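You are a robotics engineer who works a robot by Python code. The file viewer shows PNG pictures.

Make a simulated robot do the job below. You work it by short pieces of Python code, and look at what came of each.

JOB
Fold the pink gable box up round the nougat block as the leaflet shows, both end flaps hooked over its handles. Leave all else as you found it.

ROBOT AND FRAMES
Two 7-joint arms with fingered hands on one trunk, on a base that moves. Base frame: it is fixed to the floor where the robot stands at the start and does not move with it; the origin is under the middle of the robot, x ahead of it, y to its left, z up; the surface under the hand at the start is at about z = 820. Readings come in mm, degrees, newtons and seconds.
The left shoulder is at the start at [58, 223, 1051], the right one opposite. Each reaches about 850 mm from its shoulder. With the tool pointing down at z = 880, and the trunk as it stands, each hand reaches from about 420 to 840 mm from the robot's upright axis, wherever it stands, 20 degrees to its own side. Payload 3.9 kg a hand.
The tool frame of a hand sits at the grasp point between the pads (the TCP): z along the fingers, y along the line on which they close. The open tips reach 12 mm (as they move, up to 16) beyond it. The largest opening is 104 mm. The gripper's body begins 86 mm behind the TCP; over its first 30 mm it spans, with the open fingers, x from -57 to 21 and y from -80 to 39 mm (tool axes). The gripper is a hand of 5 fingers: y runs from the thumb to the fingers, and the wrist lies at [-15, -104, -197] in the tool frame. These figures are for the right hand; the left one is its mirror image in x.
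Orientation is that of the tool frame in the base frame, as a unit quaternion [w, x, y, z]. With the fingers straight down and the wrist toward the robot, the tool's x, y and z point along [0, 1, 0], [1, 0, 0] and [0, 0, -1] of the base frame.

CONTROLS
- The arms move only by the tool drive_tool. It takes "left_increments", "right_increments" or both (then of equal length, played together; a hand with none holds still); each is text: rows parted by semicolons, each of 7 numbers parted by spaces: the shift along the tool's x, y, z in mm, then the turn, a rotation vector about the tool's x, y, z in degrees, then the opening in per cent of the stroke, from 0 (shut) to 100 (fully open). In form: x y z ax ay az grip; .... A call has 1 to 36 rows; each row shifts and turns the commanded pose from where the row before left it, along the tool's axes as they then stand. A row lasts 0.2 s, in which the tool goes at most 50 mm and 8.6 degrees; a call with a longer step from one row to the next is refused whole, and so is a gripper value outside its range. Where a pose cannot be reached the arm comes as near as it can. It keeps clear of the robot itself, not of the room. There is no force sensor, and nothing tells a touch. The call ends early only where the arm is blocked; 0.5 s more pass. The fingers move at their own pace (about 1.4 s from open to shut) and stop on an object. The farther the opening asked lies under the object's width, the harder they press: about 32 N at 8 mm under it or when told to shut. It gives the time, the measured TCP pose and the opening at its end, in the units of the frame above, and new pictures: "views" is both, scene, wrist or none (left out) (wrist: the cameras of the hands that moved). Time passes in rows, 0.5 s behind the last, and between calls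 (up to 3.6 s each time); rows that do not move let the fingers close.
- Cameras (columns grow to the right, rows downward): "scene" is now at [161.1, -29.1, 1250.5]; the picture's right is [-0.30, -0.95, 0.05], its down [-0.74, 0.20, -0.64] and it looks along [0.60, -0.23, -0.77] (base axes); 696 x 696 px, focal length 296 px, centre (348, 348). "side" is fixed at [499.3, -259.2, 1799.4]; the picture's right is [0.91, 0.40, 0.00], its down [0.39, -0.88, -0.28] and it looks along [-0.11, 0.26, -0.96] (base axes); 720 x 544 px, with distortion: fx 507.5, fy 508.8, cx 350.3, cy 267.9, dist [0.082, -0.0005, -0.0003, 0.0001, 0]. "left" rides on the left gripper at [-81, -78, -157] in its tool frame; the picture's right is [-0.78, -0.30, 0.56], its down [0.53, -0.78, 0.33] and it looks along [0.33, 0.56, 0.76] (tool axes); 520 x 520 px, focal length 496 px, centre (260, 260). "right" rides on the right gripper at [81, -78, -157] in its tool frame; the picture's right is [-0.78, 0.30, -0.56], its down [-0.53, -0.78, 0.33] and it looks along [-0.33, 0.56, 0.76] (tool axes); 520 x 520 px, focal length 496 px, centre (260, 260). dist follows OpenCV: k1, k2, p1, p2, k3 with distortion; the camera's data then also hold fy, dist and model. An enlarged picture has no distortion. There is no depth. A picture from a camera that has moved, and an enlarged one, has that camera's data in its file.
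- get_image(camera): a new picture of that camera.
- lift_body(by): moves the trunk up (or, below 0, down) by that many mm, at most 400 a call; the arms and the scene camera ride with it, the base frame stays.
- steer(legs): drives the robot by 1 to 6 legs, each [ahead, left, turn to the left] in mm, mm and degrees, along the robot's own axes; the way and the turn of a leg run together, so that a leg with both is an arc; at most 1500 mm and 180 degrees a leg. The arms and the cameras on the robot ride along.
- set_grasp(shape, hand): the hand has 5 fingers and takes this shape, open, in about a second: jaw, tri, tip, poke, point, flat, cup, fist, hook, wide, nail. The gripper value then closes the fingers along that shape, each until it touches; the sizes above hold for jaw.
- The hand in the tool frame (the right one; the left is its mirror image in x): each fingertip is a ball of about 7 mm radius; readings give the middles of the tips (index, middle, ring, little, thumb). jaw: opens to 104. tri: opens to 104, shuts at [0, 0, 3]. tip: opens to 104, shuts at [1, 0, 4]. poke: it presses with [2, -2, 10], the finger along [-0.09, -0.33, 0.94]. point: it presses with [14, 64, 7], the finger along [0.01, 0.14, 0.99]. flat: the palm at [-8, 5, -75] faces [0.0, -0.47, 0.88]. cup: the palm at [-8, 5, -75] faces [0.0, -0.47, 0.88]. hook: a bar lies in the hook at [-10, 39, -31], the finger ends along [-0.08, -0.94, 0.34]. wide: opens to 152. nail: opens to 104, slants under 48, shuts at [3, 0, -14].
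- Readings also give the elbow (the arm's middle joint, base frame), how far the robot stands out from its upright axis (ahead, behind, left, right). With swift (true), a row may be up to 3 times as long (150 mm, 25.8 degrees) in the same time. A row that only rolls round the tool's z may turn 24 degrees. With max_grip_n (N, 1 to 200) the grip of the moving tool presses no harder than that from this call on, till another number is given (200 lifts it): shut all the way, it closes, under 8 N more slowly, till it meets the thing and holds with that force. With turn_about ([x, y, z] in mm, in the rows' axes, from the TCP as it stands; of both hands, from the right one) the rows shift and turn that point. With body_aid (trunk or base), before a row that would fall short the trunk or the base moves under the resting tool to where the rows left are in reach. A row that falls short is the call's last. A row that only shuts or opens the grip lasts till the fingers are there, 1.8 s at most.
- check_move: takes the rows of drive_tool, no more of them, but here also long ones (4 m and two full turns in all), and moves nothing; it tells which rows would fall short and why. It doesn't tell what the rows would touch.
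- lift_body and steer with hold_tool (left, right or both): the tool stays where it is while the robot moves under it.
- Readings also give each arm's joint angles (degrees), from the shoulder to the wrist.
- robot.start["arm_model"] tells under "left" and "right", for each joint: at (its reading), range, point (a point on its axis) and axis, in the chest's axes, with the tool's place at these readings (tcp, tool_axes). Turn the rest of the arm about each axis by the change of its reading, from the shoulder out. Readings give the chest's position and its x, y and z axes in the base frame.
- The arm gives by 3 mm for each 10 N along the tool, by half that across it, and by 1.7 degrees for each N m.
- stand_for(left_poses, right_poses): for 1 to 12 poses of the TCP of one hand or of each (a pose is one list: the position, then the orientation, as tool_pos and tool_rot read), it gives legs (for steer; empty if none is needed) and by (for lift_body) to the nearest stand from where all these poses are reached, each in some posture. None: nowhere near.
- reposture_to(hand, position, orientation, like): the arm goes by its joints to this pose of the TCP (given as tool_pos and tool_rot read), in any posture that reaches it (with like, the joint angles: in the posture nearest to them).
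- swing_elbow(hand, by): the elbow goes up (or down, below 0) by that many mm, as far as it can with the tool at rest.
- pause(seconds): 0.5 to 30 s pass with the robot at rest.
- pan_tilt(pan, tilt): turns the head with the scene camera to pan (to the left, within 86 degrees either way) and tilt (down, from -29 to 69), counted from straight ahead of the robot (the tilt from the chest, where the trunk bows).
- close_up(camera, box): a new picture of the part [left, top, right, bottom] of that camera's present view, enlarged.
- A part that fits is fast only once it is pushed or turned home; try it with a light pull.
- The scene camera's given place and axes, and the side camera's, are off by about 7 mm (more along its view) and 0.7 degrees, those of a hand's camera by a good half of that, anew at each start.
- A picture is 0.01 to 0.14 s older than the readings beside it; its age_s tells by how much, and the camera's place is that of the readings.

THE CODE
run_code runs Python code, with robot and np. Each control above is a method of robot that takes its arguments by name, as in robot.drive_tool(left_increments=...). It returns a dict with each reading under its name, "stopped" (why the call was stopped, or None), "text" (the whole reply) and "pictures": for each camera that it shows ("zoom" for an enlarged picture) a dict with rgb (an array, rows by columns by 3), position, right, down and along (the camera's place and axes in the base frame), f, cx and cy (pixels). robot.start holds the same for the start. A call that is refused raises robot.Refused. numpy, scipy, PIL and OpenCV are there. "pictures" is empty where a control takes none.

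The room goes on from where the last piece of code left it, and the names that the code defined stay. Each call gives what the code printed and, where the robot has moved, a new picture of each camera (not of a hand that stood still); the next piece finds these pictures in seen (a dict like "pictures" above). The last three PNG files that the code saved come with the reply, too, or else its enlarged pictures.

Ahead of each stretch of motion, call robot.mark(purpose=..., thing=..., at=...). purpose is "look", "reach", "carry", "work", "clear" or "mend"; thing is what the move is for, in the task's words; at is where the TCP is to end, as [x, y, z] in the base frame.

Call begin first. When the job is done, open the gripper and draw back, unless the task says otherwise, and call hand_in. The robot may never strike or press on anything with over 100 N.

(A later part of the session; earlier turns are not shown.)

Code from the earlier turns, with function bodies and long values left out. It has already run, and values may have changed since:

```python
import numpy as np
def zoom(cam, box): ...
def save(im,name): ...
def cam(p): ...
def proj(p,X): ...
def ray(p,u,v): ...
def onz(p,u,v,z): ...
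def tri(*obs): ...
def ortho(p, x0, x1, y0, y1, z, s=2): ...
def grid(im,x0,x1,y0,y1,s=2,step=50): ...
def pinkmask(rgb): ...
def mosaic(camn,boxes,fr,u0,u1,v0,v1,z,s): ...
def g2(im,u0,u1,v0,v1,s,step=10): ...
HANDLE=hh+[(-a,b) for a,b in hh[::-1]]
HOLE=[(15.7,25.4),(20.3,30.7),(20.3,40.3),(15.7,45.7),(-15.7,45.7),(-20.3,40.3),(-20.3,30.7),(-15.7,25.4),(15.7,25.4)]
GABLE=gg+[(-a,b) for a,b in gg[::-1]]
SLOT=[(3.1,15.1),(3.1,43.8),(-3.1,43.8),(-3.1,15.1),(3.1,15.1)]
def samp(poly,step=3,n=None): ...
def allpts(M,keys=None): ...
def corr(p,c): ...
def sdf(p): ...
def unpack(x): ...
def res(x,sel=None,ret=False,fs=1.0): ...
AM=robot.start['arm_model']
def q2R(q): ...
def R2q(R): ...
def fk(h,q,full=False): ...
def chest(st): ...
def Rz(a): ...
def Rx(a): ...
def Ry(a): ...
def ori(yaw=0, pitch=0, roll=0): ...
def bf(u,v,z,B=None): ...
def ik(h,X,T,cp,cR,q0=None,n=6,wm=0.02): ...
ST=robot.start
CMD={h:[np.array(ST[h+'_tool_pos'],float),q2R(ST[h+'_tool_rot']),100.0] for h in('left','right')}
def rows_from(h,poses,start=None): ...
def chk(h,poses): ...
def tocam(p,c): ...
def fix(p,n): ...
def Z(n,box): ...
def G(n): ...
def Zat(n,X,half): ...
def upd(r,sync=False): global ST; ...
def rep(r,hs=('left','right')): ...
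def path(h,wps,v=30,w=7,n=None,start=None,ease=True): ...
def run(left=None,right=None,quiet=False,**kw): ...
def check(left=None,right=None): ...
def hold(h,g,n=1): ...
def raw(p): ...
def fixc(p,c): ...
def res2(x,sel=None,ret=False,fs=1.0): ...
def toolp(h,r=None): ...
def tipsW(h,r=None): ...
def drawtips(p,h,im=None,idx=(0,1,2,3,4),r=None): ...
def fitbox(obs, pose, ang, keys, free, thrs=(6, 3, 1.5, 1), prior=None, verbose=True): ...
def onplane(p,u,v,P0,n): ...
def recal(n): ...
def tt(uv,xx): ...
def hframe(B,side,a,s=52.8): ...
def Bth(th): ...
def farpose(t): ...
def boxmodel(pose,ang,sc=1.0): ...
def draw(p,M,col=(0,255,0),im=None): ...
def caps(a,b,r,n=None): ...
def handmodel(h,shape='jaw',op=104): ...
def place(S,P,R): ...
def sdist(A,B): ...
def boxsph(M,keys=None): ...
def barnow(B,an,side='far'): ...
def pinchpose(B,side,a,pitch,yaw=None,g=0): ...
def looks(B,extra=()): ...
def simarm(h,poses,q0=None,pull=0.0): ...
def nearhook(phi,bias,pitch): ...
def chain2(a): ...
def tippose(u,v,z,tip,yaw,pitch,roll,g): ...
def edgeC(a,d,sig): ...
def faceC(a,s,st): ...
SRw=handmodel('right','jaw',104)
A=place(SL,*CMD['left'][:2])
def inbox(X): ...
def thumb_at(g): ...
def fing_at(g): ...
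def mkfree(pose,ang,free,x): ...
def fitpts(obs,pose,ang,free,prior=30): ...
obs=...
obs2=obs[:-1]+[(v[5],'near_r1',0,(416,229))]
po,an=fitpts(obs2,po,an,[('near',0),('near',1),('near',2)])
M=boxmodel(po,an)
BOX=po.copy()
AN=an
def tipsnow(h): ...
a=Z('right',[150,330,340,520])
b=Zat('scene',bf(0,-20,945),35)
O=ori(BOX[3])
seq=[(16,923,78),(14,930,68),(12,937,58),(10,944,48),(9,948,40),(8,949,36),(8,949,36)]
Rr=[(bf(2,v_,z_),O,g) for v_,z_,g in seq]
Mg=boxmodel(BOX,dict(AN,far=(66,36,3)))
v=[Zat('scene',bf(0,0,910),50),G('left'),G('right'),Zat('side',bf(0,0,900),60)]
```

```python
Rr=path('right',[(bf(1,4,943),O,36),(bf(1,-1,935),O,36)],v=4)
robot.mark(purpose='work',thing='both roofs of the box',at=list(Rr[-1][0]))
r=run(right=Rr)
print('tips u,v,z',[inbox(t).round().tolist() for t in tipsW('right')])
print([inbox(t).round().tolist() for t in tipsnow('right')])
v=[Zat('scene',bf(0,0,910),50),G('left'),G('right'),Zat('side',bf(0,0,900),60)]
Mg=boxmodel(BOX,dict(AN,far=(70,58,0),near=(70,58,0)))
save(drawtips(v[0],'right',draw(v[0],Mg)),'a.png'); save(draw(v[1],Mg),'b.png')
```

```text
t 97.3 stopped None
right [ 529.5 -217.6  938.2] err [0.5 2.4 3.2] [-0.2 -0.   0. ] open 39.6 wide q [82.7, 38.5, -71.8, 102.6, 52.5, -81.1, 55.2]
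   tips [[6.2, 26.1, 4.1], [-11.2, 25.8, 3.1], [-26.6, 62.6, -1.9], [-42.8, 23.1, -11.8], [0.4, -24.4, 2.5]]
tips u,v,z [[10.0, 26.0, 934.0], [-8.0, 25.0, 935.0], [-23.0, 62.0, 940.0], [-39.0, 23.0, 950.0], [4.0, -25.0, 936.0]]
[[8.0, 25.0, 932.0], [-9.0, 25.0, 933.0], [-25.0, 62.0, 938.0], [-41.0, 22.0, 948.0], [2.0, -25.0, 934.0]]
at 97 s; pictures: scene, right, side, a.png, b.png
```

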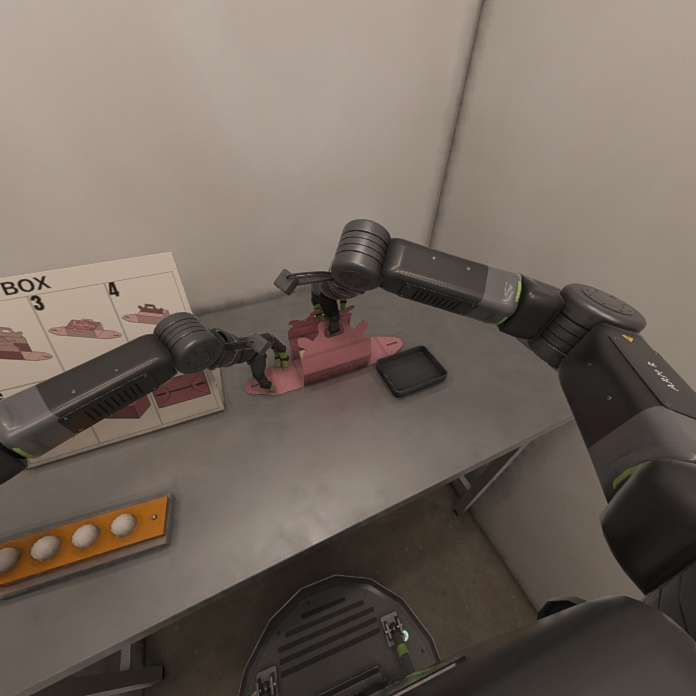

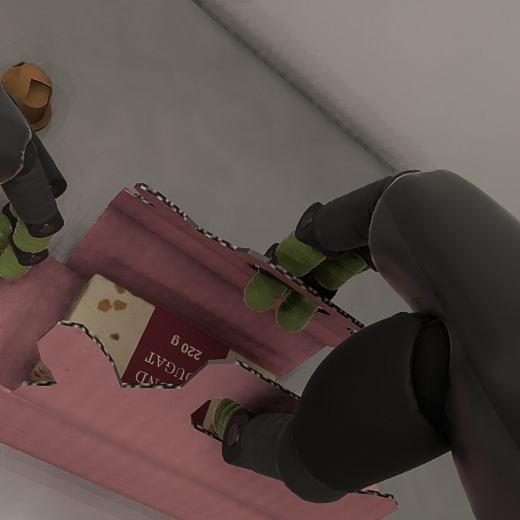

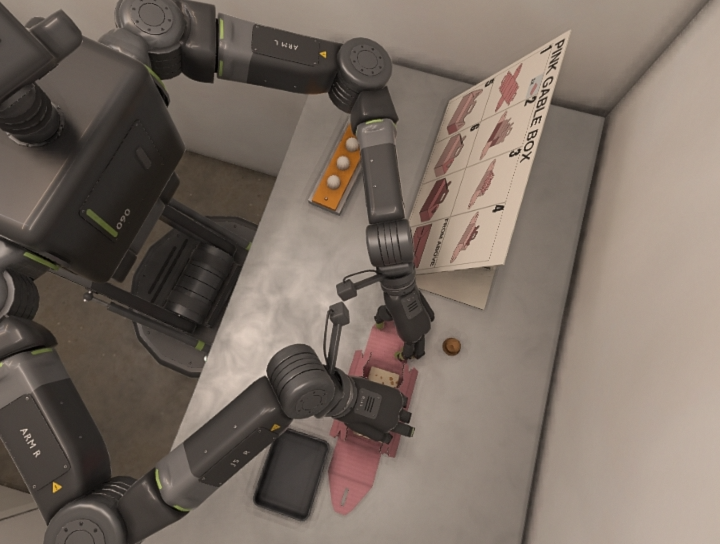

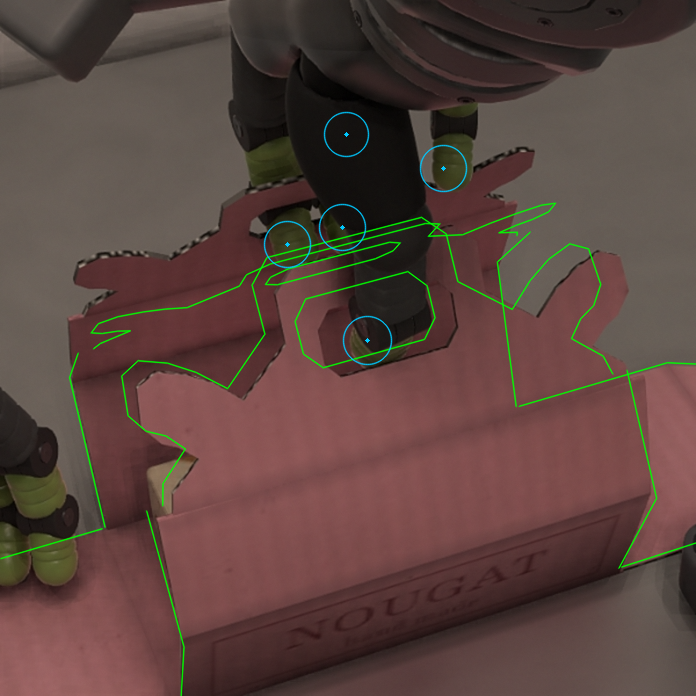

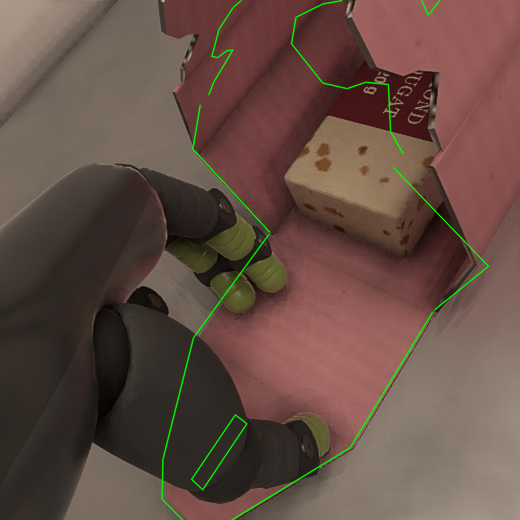

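```python
obs=[(v[0],'near_h',10,(243,400)),(v[0],'near_h',7,(150,373)),(v[0],'near_r1',1,(158,518)),(v[0],'near_r1',0,(186,640)),(v[0],'near_h',20,(612,251)),(v[0],'near_h',17,(538,317)),
(v[1],'near_r1',1,(435,168)),(v[1],'near_r1',0,(475,262)),(v[2],'near_h',10,(122,386)),
(v[0],'far_r1',1,(68,318)),(v[0],'far_r1',0,(76,380)),(v[0],'far_h',10,(170,266)),(v[1],'far_r1',1,(174,93)),(v[1],'far_r1',0,(195,150)),(v[2],'far_h',10,(200,230)),(v[2],'far_r1',1,(124,187))]
SIX=[(s,i) for s in('near','far') for i in range(3)]
po,an=fitpts(obs,BOX,dict(AN,near=(72,35,10),far=(70,35,5)),SIX); print({k:np.round(x,1) for k,x in an.items()}); M=boxmodel(po,an); AN=an
for s in('near','far'):
    b,e,n=chain2(an[s]); print(s,'base',b.round(),'hole low',(b+25.4*e).round(),'hole top',(b+45.7*e).round(),'top',(b+59.8*e).round())
save(draw(v[0],M),'a.png'); save(Z('right',[170,200,400,480])['rgb'],'b.png')
```

```text
resid [0.6 1.6 0.7 1.6 2.4 0.2 2.  1.4 0.8 0.5 2.1 1.8 2.7 0.9 2.  1.5]
{'far': array([71. , 40.9,  7.1]), 'near': array([72.6, 33.1,  6. ]), 'left': array([0., 0.]), 'right': array([0., 0.])}
near base [ 47. 912.] hole low [ 37. 936.] hole top [ 30. 955.] top [ 25. 968.]
far base [ 44. 910.] hole low [ 32. 933.] hole top [ 22. 950.] top [ 15. 963.]
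at 97 s; pictures: a.png, b.png
```

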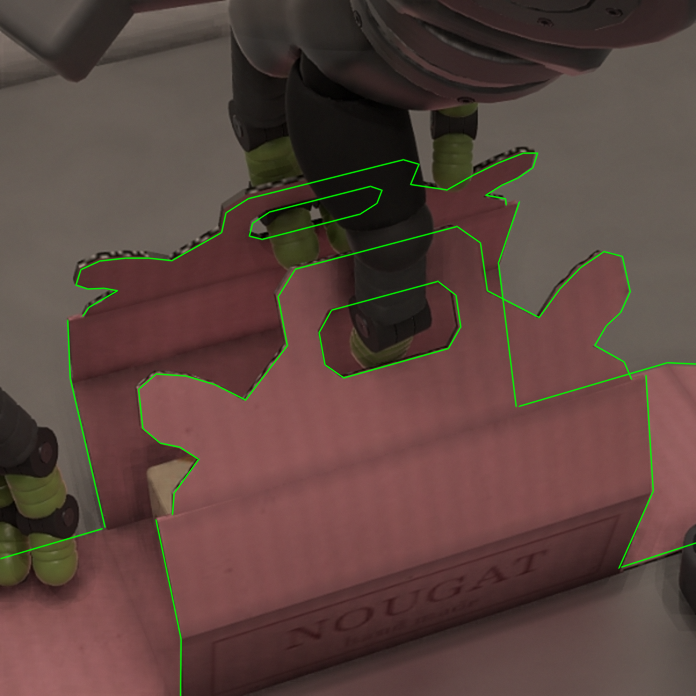

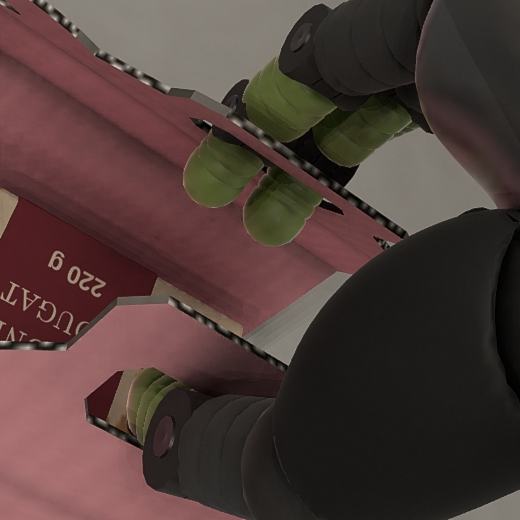

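```python
Rr=path('right',[(bf(1,-20,931),O,36),(bf(1,-42,922),O,36)],v=8)
print(min(sdist(A,place(SRw,*q[:2])) for q in Rr))
Rr=path('right',[(bf(1,-20,931),ori(BOX[3],0,4),36),(bf(1,-42,922),ori(BOX[3],0,6),36)],v=8)
print(min(sdist(A,place(SRw,*q[:2])) for q in Rr))
robot.mark(purpose='work',thing='far wall and near roof of the box',at=list(Rr[-1][0]))
r=run(right=Rr)
print('tips u,v,z',[inbox(t).round().tolist() for t in tipsW('right')])
v=[Zat('scene',bf(0,-20,905),55),G('left'),G('right'),Zat('side',bf(0,0,900),60)]
Mg=boxmodel(BOX,dict(AN,far=(95,40,5),near=(42,50,8)))
save(drawtips(v[0],'right',draw(v[0],Mg)),'a.png'); save(draw(v[1],Mg),'b.png')
```

```text
(40.6, 'cam', 'cam')
(46.8, 'cam', 'cam')
t 99.2 stopped None
right [ 488.2 -222.1  924.4] err [-0.1  2.   2.4] [-0.1 -0.3 -0.2] open 40.2 wide q [79.1, 45.6, -70.8, 112.7, 53.4, -77.5, 61.3]
   tips [[6.2, 26.1, 4.1], [-11.2, 25.8, 3.1], [-26.6, 62.6, -1.9], [-42.8, 23.1, -11.8], [0.4, -24.4, 2.5]]
tips u,v,z [[10.0, -16.0, 921.0], [-8.0, -16.0, 920.0], [-24.0, 21.0, 924.0], [-41.0, -19.0, 932.0], [4.0, -66.0, 922.0]]
at 99 s; pictures: scene, right, side, a.png, b.png
```

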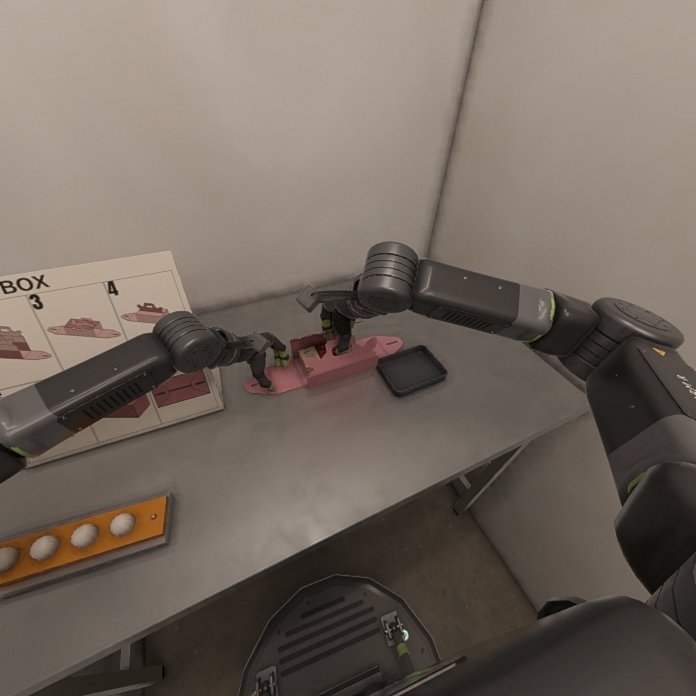

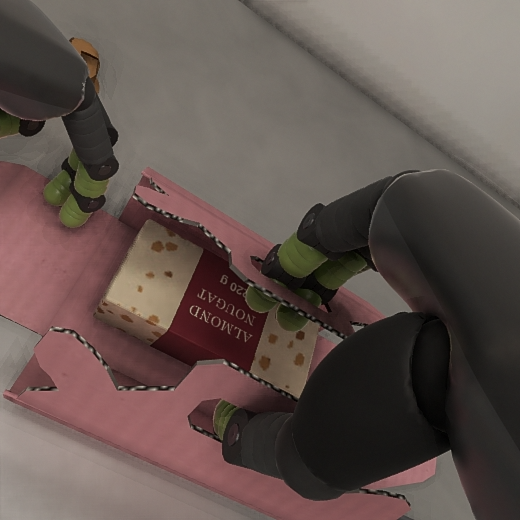

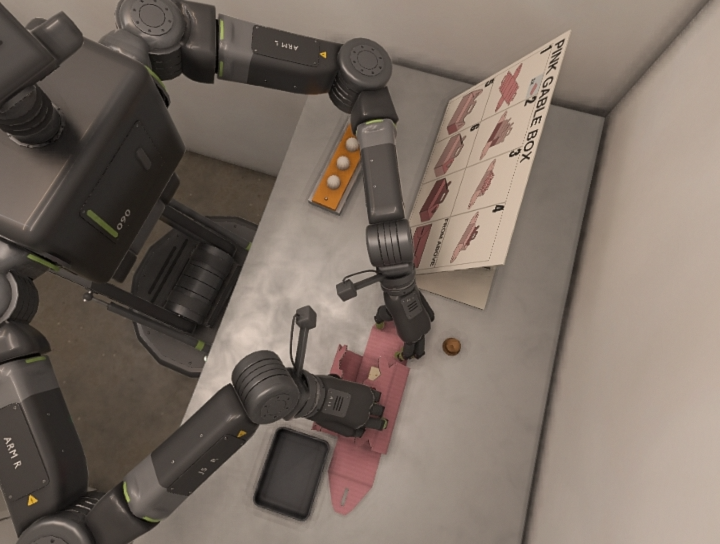

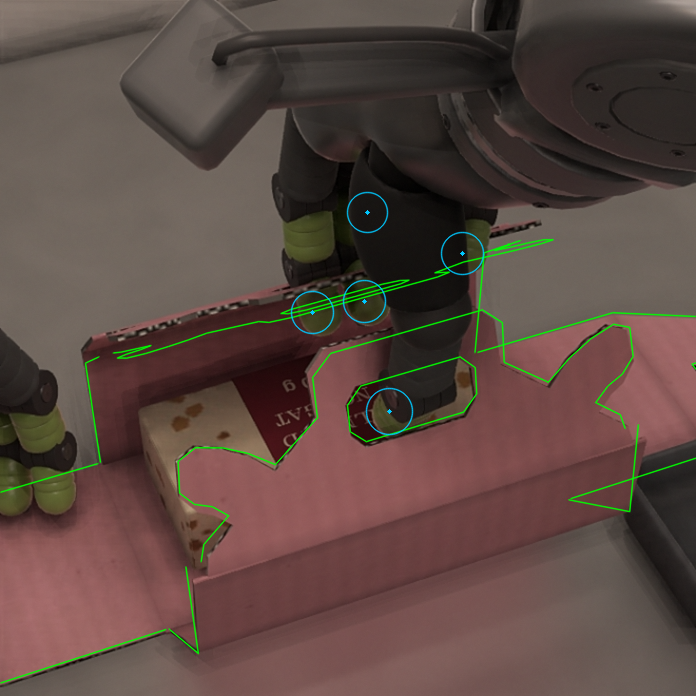

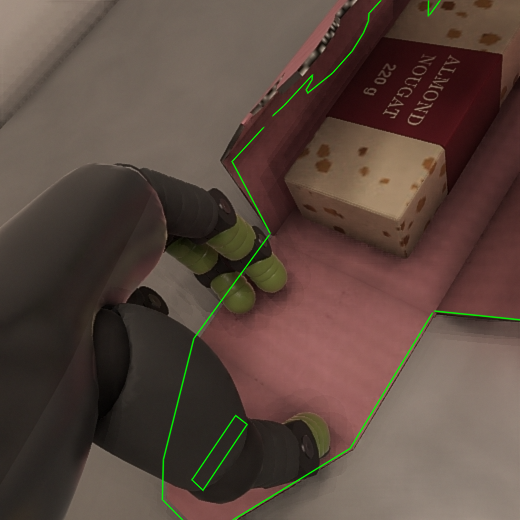

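```python
obs=[(v[0],'near_h',10,(275,467)),(v[0],'near_h',7,(192,447)),(v[0],'near_r1',1,(194,582)),(v[0],'near_r1',0,(199,653)),(v[0],'near_h',20,(617,325)),(v[0],'near_h',17,(549,383)),(v[0],'near_r2',1,(644,440)),(v[0],'near_r2',0,(630,512)),
(v[2],'near_h',10,(118,390)),(v[2],'near_r1',1,(4,396)),(v[2],'near_h',7,(53,328)),
(v[0],'far_r1',0,(83,350)),(v[1],'far_r1',0,(222,159)),(v[2],'far_r1',1,(143,169)),(v[2],'far_h',10,(202,226)),(v[2],'far_h',13,(236,272))]
po,an=fitpts(obs,BOX,dict(AN,near=(44,38,20),far=(89,44,4)),SIX); print({k:np.round(x,1) for k,x in an.items()}); M=boxmodel(po,an); AN=an
for s in('near','far'):
    b,e,n=chain2(an[s]); print(s,'base',b.round(),'hole low',(b+25.4*e).round(),'hole top',(b+45.7*e).round(),'top',(b+59.8*e).round())
save(draw(v[0],M),'a.png'); save(draw(v[2],M),'b.png')
```

```text
resid [1.  0.7 0.7 0.4 2.1 1.3 1.3 0.5 0.7 1.6 5.8 1.  1.2 0.6 1.3 4.9]
{'far': array([89. , 39.5, 12.7]), 'near': array([42.2, 41.2, 27.6]), 'left': array([0., 0.]), 'right': array([0., 0.])}
near base [ 87. 898.] hole low [ 78. 922.] hole top [ 71. 941.] top [ 66. 954.]
far base [ 17. 908.] hole low [ -3. 924.] hole top [-18. 936.] top [-29. 945.]
at 99 s; pictures: a.png, b.png
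```

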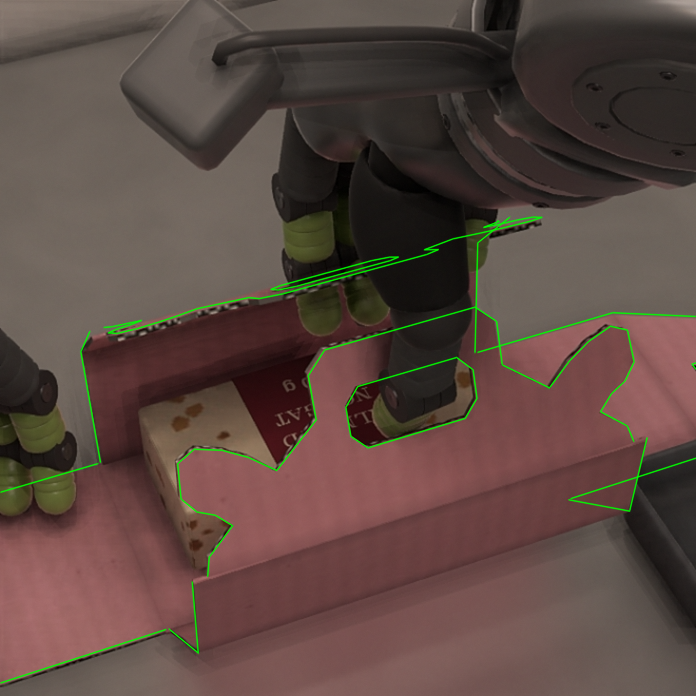

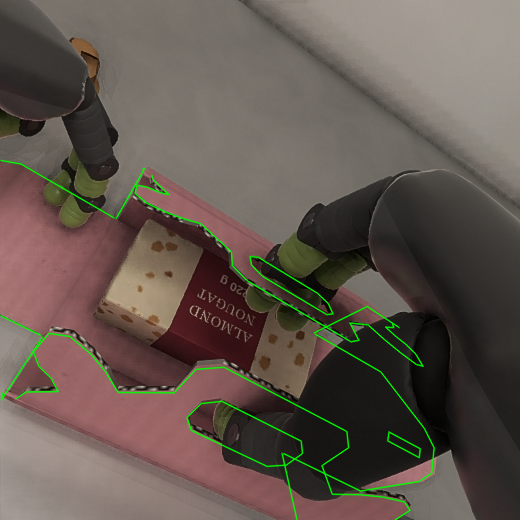

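```python
O=ori(BOX[3])
Rr=path('right',[(bf(1,-22,925),ori(BOX[3],0,3),36),(bf(1,-3,925),O,36)],v=9)
P=Rr[-1][0]
Rr+=[(P,O,36),(bf(1,-2,926),O,52),(bf(1,0,926),O,68),(bf(1,2,925),O,68),(bf(1,3,923),O,68),(bf(1,3,921),O,68)]
robot.mark(purpose='work',thing='both roofs of the box',at=list(Rr[-1][0]))
r=run(right=Rr)
print('tips u,v,z',[inbox(t).round().tolist() for t in tipsW('right')])
v=[Zat('scene',bf(0,0,910),55),G('left'),G('right'),Zat('side',bf(0,0,900),60)]
print([inbox(t).round().tolist() for t in tipsnow('right')])
Mg=boxmodel(BOX,dict(AN,far=(75,32,6),near=(77,24,3)))
save(drawtips(v[0],'right',draw(v[0],Mg)),'a.png'); save(draw(v[1],Mg),'b.png')
```

```text
t 102.2 stopped None
right [ 531.7 -216.4  916.2] err [-1.3  3.2 -4.8] [-0.6 -0.1  0.1] open 99.3 wide q [81.3, 38.5, -73.3, 102.4, 50.4, -79.3, 55.9]
   tips [[6.8, 62.8, 1.3], [-10.2, 57.6, 3.9], [-28.1, 84.5, -16.9], [-42.8, 54.9, -17.6], [-0.1, -59.3, 1.4]]
tips u,v,z [[11.0, 65.0, 915.0], [-6.0, 60.0, 912.0], [-24.0, 87.0, 933.0], [-38.0, 57.0, 934.0], [4.0, -57.0, 915.0]]
[[10.0, 57.0, 918.0], [-8.0, 53.0, 917.0], [-26.0, 74.0, 928.0], [-40.0, 55.0, 938.0], [2.0, -41.0, 917.0]]
at 103 s; pictures: scene, right, side, a.png, b.png
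```

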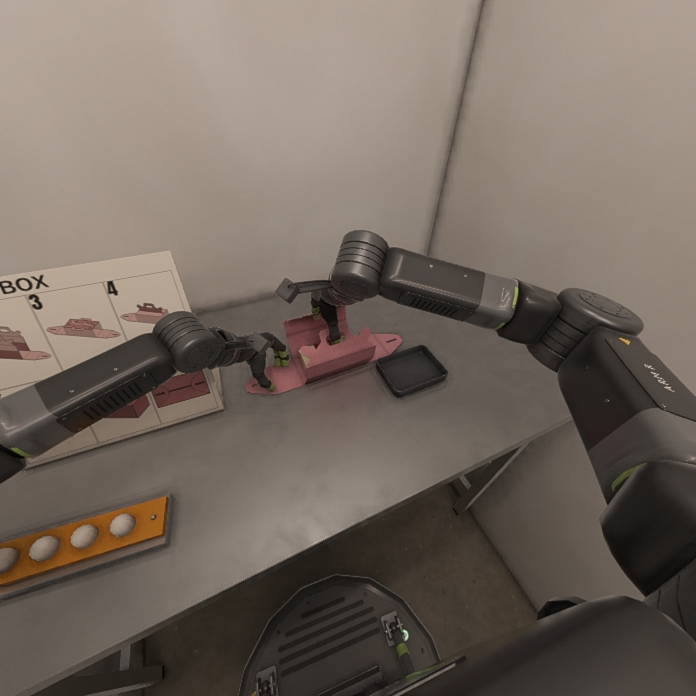

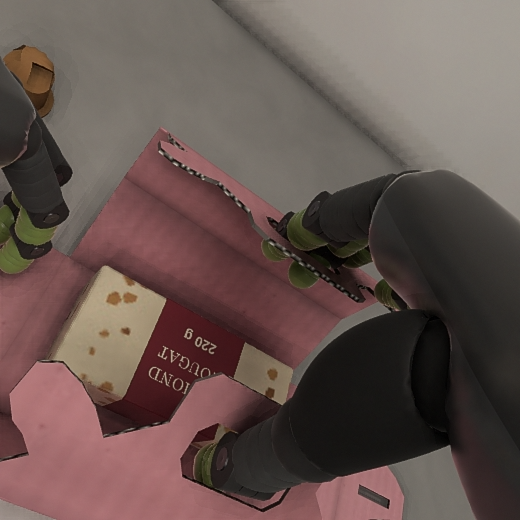

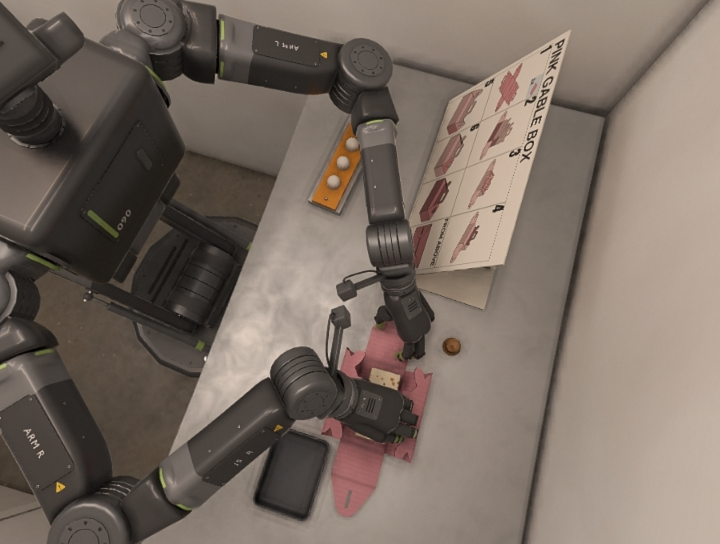

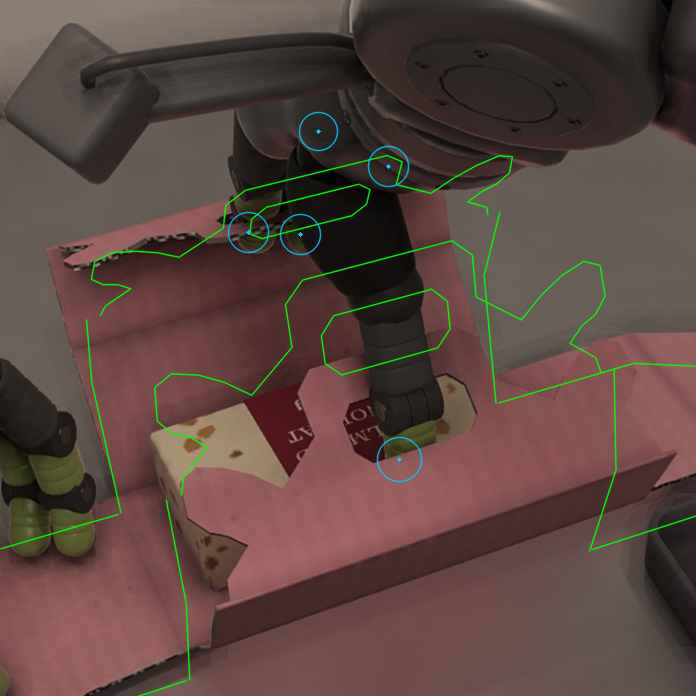

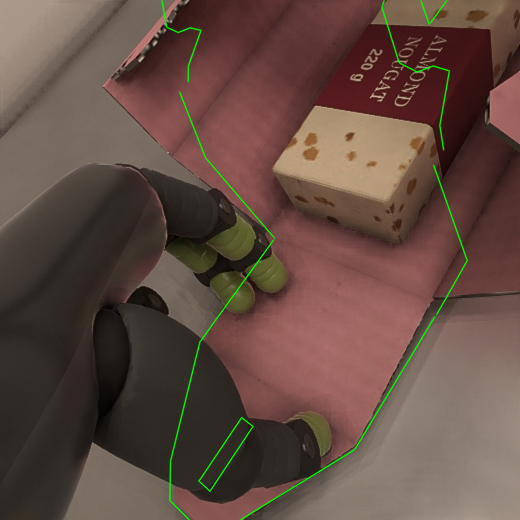

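```python
v=[Zat('scene',bf(0,0,880),80),G('left'),G('right'),Zat('side',bf(0,0,880),75)]
save(v[0]['rgb'],'a.png'); save(v[3]['rgb'],'b.png'); save(Z('right',[140,180,400,520])['rgb'],'c.png')
print([inbox(t).round().tolist() for t in tipsnow('right')],[inbox(t).round().tolist() for t in tipsnow('left')])
```

```text
[[9.0, 51.0, 918.0], [-8.0, 51.0, 918.0], [-25.0, 67.0, 924.0], [-40.0, 49.0, 936.0], [1.0, -42.0, 918.0]] [[98.0, 21.0, 827.0], [111.0, 30.0, 822.0], [160.0, 16.0, 875.0], [172.0, 22.0, 879.0], [143.0, -28.0, 825.0]]
at 104 s; pictures: scene, right, side, a.png, b.png, c.png
```

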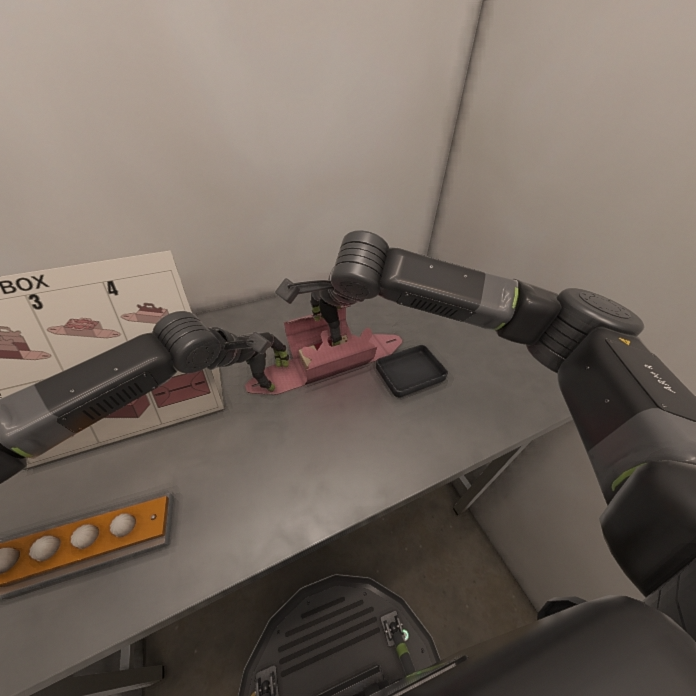

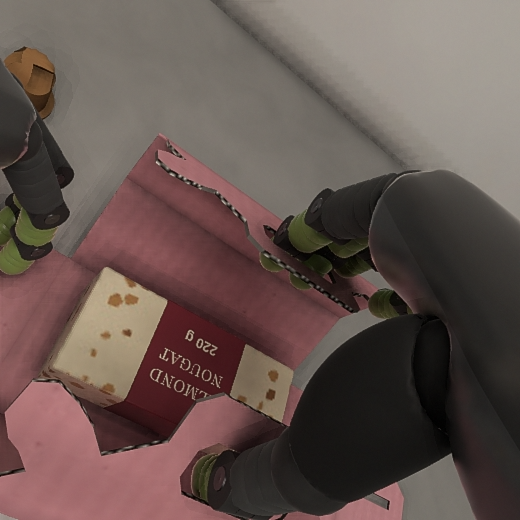

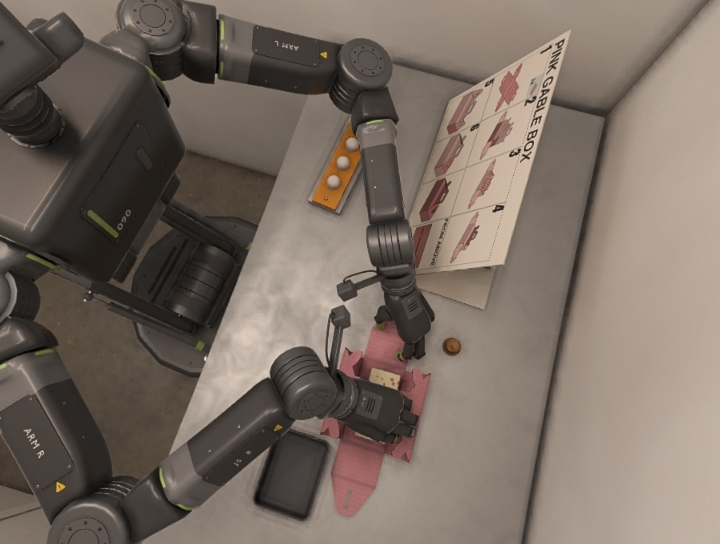

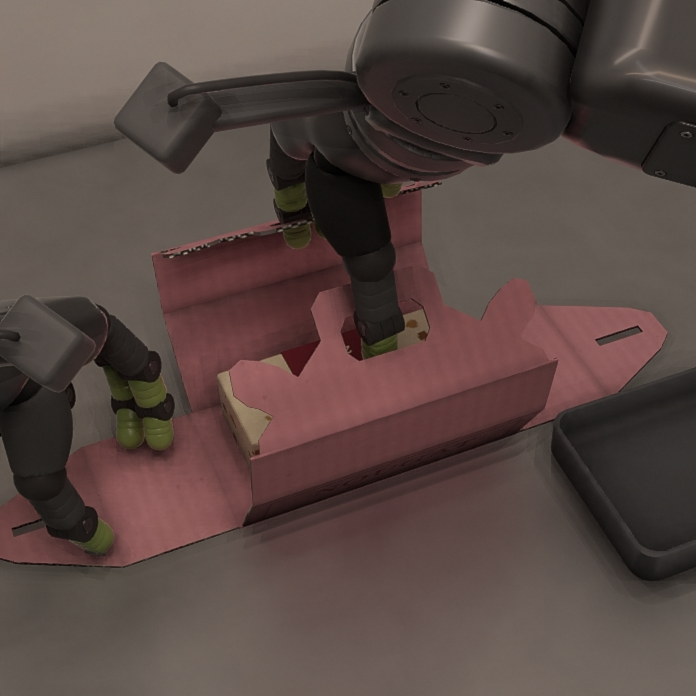

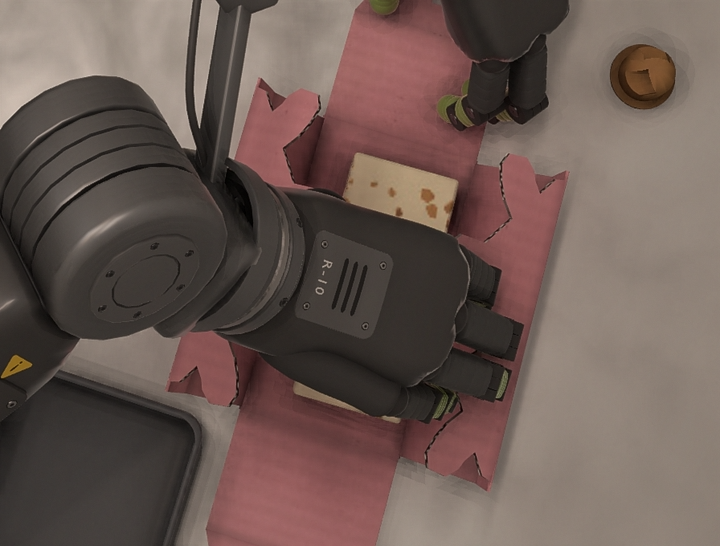

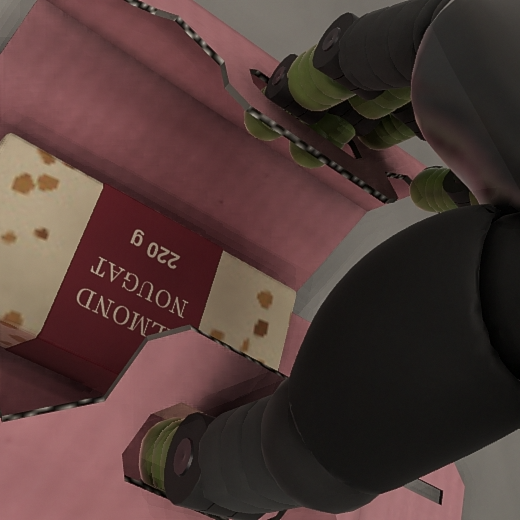

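```python
obs=[(v[0],'near_r1',1,(252,458)),(v[0],'near_r1',0,(251,499)),(v[0],'near_w1',0,(244,525)),(v[0],'near_r2',1,(558,360)),(v[0],'near_r2',0,(545,410)),(v[0],'near_h',10,(299,377)),(v[0],'near_h',17,(481,319)),(v[0],'near_h',13,(319,293)),
(v[0],'far_r1',1,(153,255)),(v[0],'far_r1',0,(165,314)),(v[0],'left_g',5,(125,567)),(v[0],'right_g',2,(657,315)),(v[0],'right_g',3,(667,333)),
(v[3],'near_r1',1,(260,77)),(v[3],'near_r2',1,(166,391)),(v[3],'far_r1',1,(569,170)),(v[3],'far_r2',1,(488,491)),(v[3],'far_w2',0,(399,455)),(v[3],'near_h',10,(284,150)),(v[3],'far_h',10,(511,217)),(v[3],'far_h',17,(427,448)),
(v[2],'far_r1',1,(161,133)),(v[2],'far_h',10,(217,193)),(v[2],'near_h',10,(102,453)),(v[2],'near_h',11,(168,439))]
po,an=fitpts(obs,BOX,dict(AN,near=(45,40,55),far=(45,40,55),tilt=(-2,-3),left=(3,0),right=(0,0)),SIX+['x','y','th',('tilt',0),('tilt',1),('left',0),('right',0)]); print(po.round(1),{k:np.round(x,1) for k,x in an.items()}); M=boxmodel(po,an)
for k in('near_hole','far_hole'): print(k,'low',inbox((M[k][0]+M[k][7])/2).round(),'high',inbox((M[k][3]+M[k][4])/2).round())
save(draw(v[0],M),'a.png'); save(draw(v[3],M),'b.png'); save(draw(v[1],M),'c.png')
```

```text
resid [ 1.4  2.3  1.9  1.4  1.5  0.8  0.8  0.9  3.   3.2  0.7  1.2  2.4  0.5
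  1.7  2.9  4.3  2.6  0.3  3.9 21.2  1.2  2.1  1.   0.7]
[ 534.  -223.1  821.3    6.3] {'far': array([51.4, 39.2, 58.2]), 'near': array([58.8, 22.3, 60.6]), 'left': array([-4.5,  0. ]), 'right': array([-0.4,  0. ]), 'tilt': array([ 0.1, -0. ])}
near_hole low [ -3. -53. 924.] high [ -3. -37. 937.]
far_hole low [ -2.  57. 918.] high [ -2.  40. 929.]
at 104 s; pictures: a.png, b.png, c.png
```

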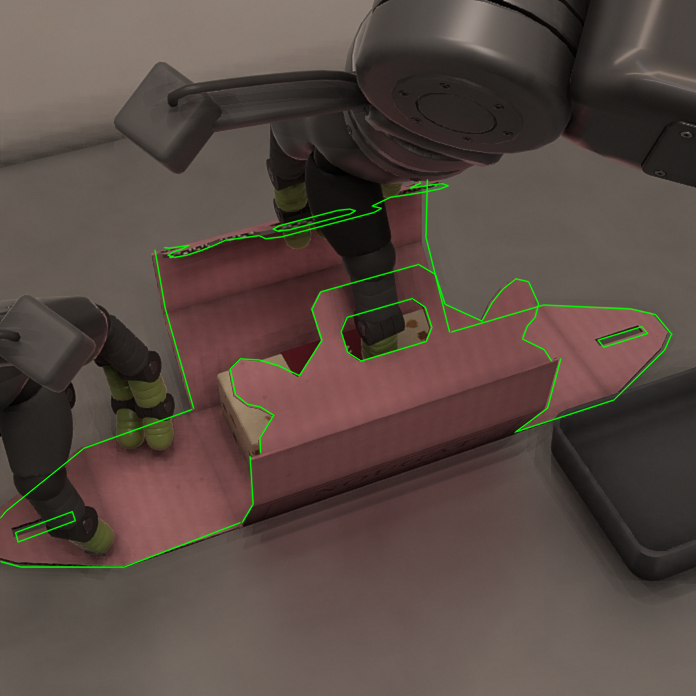

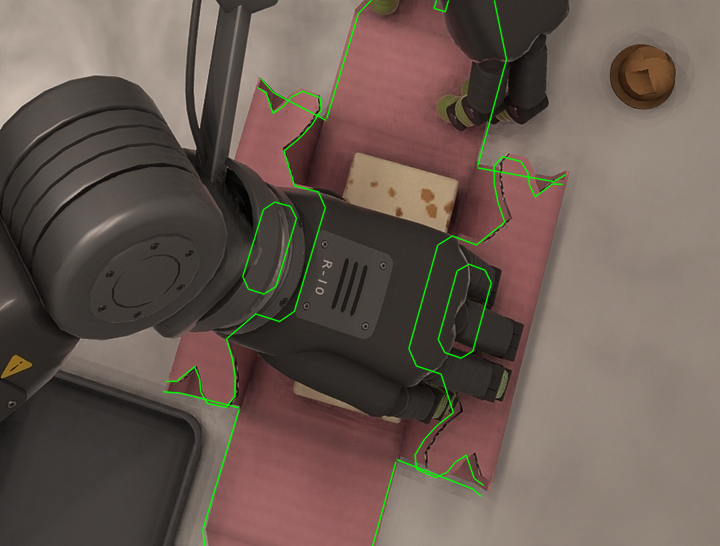

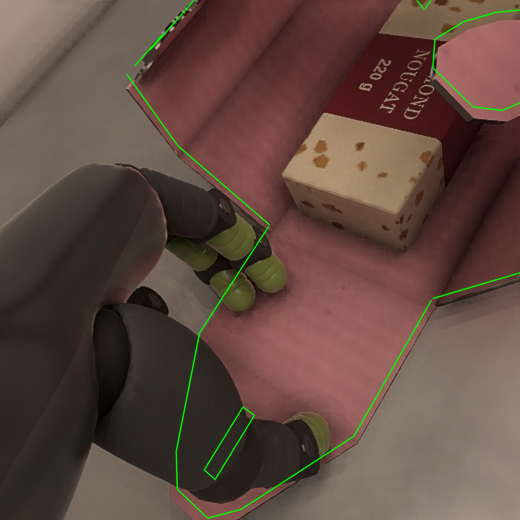

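```python
a=Zat('scene',bf(0,0,890),80); b=Zat('side',bf(0,0,880),110); c=G('right'); d=G('left')
save(a['rgb'],'a.png'); save(b['rgb'],'b.png'); save(np.hstack([c['rgb'],d['rgb']]),'c.png')
print([inbox(t).round(1) for t in tipsnow('right')])
print([inbox(t).round(1) for t in tipsnow('left')])
print(ST['text'])
```

```text
[array([  8.7,  51. , 918. ]), array([ -8.4,  51.3, 918. ]), array([-25. ,  66.7, 924. ]), array([-40.3,  49. , 936. ]), array([  1.2, -42.2, 918. ])]
[array([ 98.3,  20.9, 827. ]), array([111.4,  30.3, 822. ]), array([160.1,  16.2, 875. ]), array([172.5,  22.5, 879. ]), array([143.4, -27.7, 825. ])]
t: 102.2
left_tool_pos: [519.9, -98.9, 840.1]
left_tool_rot: [0.077, 0.855, 0.501, -0.107]
left_opening: 50.0
left_shape: tri
left_fingertips: [[-8.8, 32.4, 3.9], [8.8, 32.0, 3.4], [25.1, -6.1, -54.9], [36.7, -7.8, -61.7], [-1.3, -32.5, 3.0]]
left_joint angles: [76.5, 26.3, -81.2, 88.8, 62.2, -50.6, 41.1]
left_elbow: [292.1, 265.9, 1030.0]
right_tool_pos: [531.7, -216.4, 916.2]
right_tool_rot: [0.004, 0.67, 0.743, -0.003]
right_opening: 99.3
right_shape: wide
right_fingertips: [[6.8, 62.8, 1.3], [-10.2, 57.6, 3.9], [-28.1, 84.5, -16.9], [-42.8, 54.9, -17.6], [-0.1, -59.3, 1.4]]
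right_joint angles: [81.3, 38.5, -73.3, 102.4, 50.4, -79.3, 55.9]
right_elbow: [265.9, -495.4, 1065.0]
right joints allow a turn about the tool's z of: [150.0, -140.0]
trunk travel left (down, up): [-241.0, 151.0]
robot x, y, heading: [-28.4, -85.6, 0.3]
stands out: [655.0, 398.0, 420.0, 485.0]
chest position: [-32.6, -84.9, 1123.7]
chest axes: [[0.9964, 0.0043, -0.0845], [-0.0043, 1.0, 0.0001], [0.0845, 0.0003, 0.9964]]
head pan, tilt: [-18.0, 40.8]
at 104 s; pictures: scene, side, a.png, b.png, c.png
```

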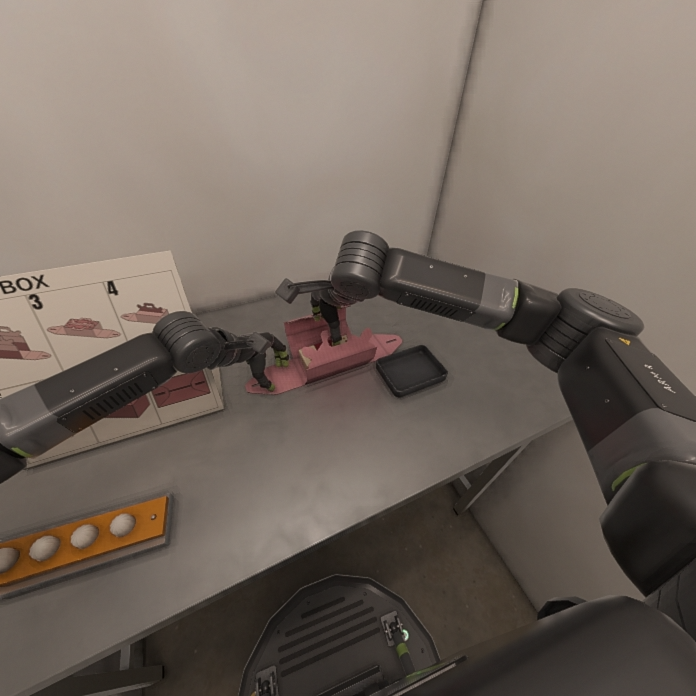

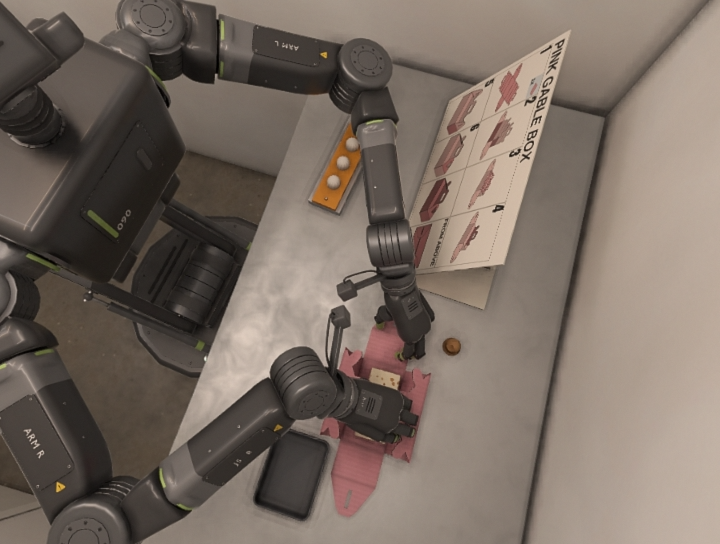

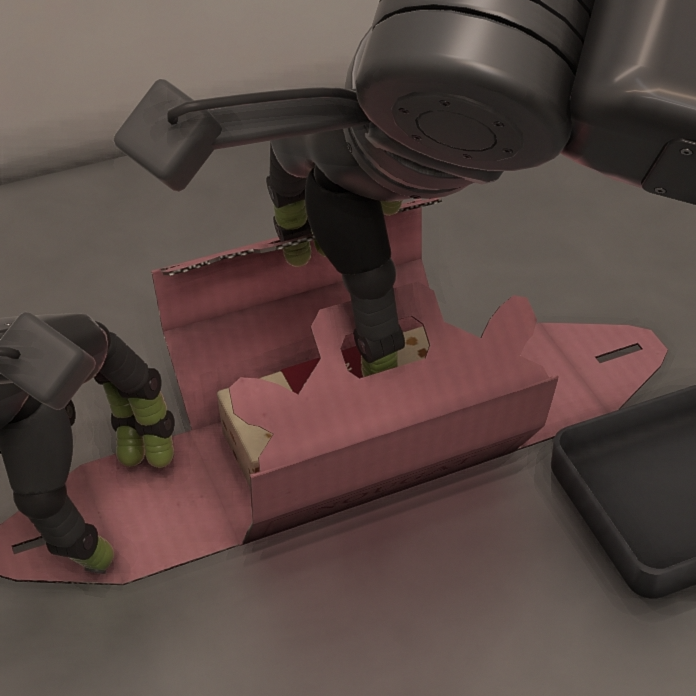

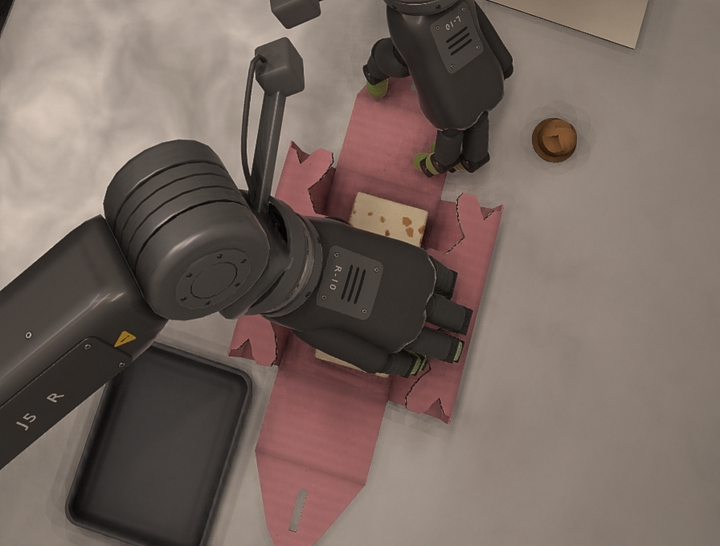

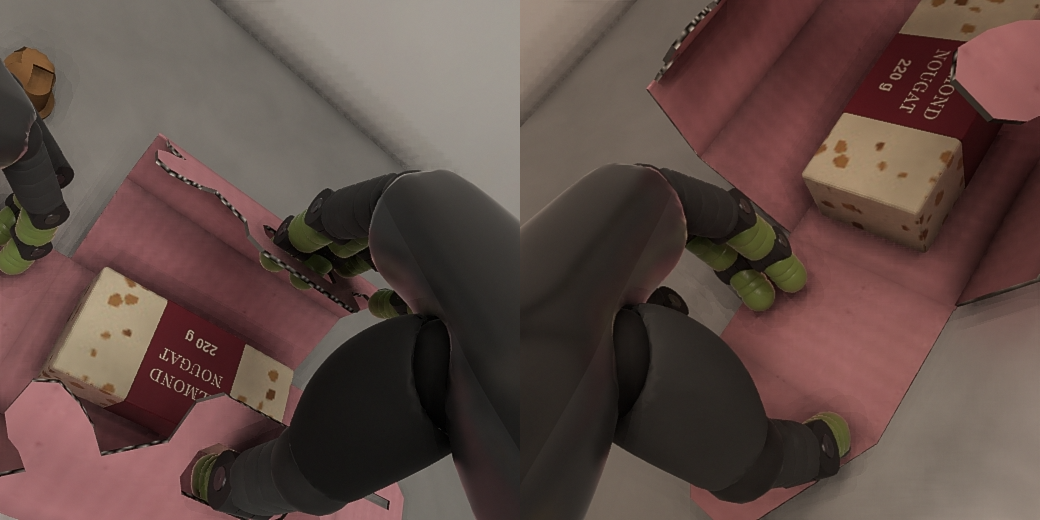

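```python
a=Z('right',[150,400,330,520]) ; b=Z('right',[220,170,420,370]); c=Zat('scene',bf(0,0,925),40)
save(a['rgb'],'a.png'); save(b['rgb'],'b.png'); save(c['rgb'],'c.png')
print(AM['right']['range'],AM['left']['range'])
```

```text
[[-66.0, 170.0], [-23.0, 147.0], [-147.0, 147.0], [2.0, 144.0], [-164.0, 164.0], [-115.0, 115.0], [-172.0, 172.0]] [[-66.0, 170.0], [-23.0, 147.0], [-147.0, 147.0], [2.0, 144.0], [-164.0, 164.0], [-115.0, 115.0], [-172.0, 172.0]]
at 104 s; pictures: a.png, b.png, c.png
```

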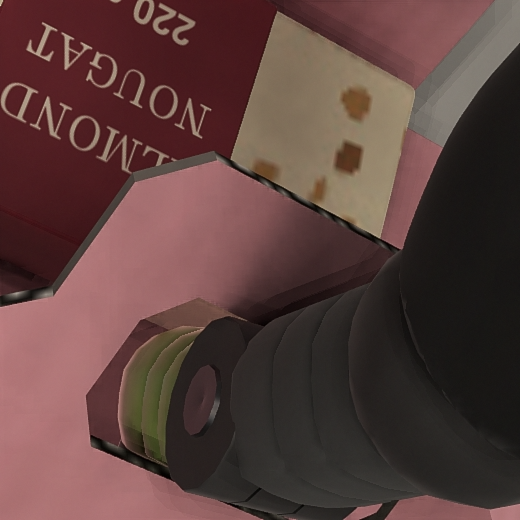

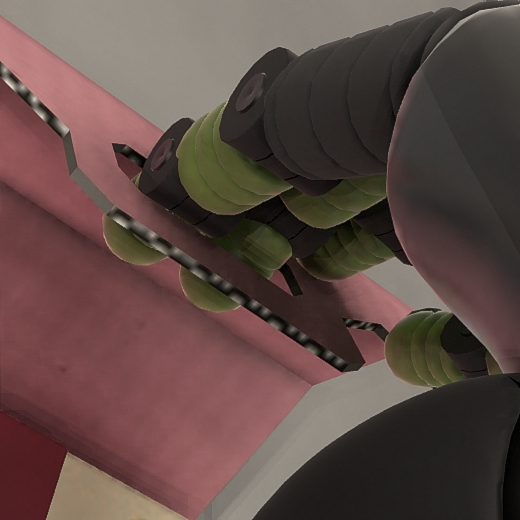

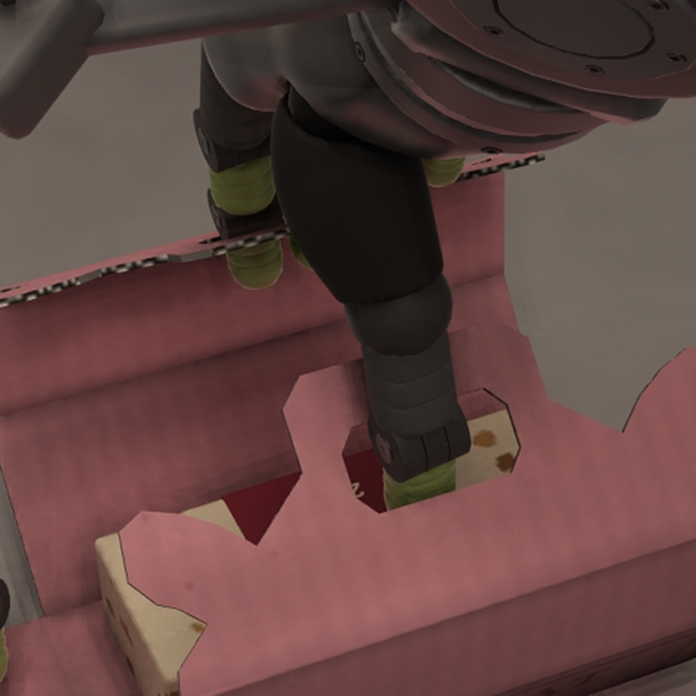

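```python
eu=Rz(BOX[3])@np.array([0,1.,0]); ev=Rz(BOX[3])@np.array([1.,0,0])
X,e=tri((a,203,400),(c,385,443)); print('thumb pin',inbox(X).round(1),e)
X,e=tri((b,165,155),(c,217,217)); print('index DIP',inbox(X).round(1),e)
X,e=tri((b,250,95),(c,203,143)); print('index PIP',inbox(X).round(1),e)
X,e=tri((b,140,228),(c,255,262)); print('index tip',inbox(X).round(1),e)
for nm,pp,uv,uu in (('thumbpin',a,(203,400),10),('DIP',b,(165,155),17),('PIP',b,(250,95),18),('tip',b,(140,228),8.7)):
    print(nm,inbox(onplane(pp,*uv,bf(uu,0,0),eu)).round(1))
print(HANDLE,HOLE,GABLE,SLOT)
r=robot.get_image(camera='right'); print([k for k in r.keys()])
print(r['pictures']['right']['position'],inbox(r['pictures']['right']['position']))
print(robot.check_move(right_increments='0 0 0 0 0 0 68')['text'])
```

```text
thumb pin [  9.6 -47.5 939.2] [0.3, 0.3]
index DIP [ 14.2  52.4 930.6] [0.7, 0.7]
index PIP [ 17.7  47.2 957.6] [0.6, 0.6]
index tip [  6.7  48.7 916.4] [0.3, 0.3]
thumbpin [ 10.  -47.7 939.5]
DIP [ 17.   46.6 937.9]
PIP [ 18.   46.3 959.1]
tip [  8.7  45.2 921.3]
[(70.3, 0), (68.6, 6.1), (60, 13.8), (64.3, 18.8), (69.3, 21.6), (73, 27.1), (71.8, 38.3), (66.3, 41.2), (58.6, 38.4), (51.5, 33.8), (44, 27), (29.7, 39.1), (29.7, 53.4), (23.6, 59.8), (-23.6, 59.8), (-29.7, 53.4), (-29.7, 39.1), (-44, 27), (-51.5, 33.8), (-58.6, 38.4), (-66.3, 41.2), (-71.8, 38.3), (-73, 27.1), (-69.3, 21.6), (-64.3, 18.8), (-60, 13.8), (-68.6, 6.1), (-70.3, 0)] [(15.7, 25.4), (20.3, 30.7), (20.3, 40.3), (15.7, 45.7), (-15.7, 45.7), (-20.3, 40.3), (-20.3, 30.7), (-15.7, 25.4), (15.7, 25.4)] [(41.1, 0), (18.5, 45.6), (8.8, 56.3), (-8.8, 56.3), (-18.5, 45.6), (-41.1, 0)] [(3.1, 15.1), (3.1, 43.8), (-3.1, 43.8), (-3.1, 15.1), (3.1, 15.1)]
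['stopped', 'text', 'taken', 'pictures']
[ 446.4 -146.6 1077.9] [  82.40088424  -75.76317035 1077.9       ]
every row is in reach
right fingertips at the last pose, as now bent (base frame): [[580.0, -207.0, 918.0], [582.0, -224.0, 918.0], [599.0, -239.0, 924.0], [583.0, -256.0, 936.0], [488.0, -224.0, 918.0]]
at 104 s; pictures: scene, side
```

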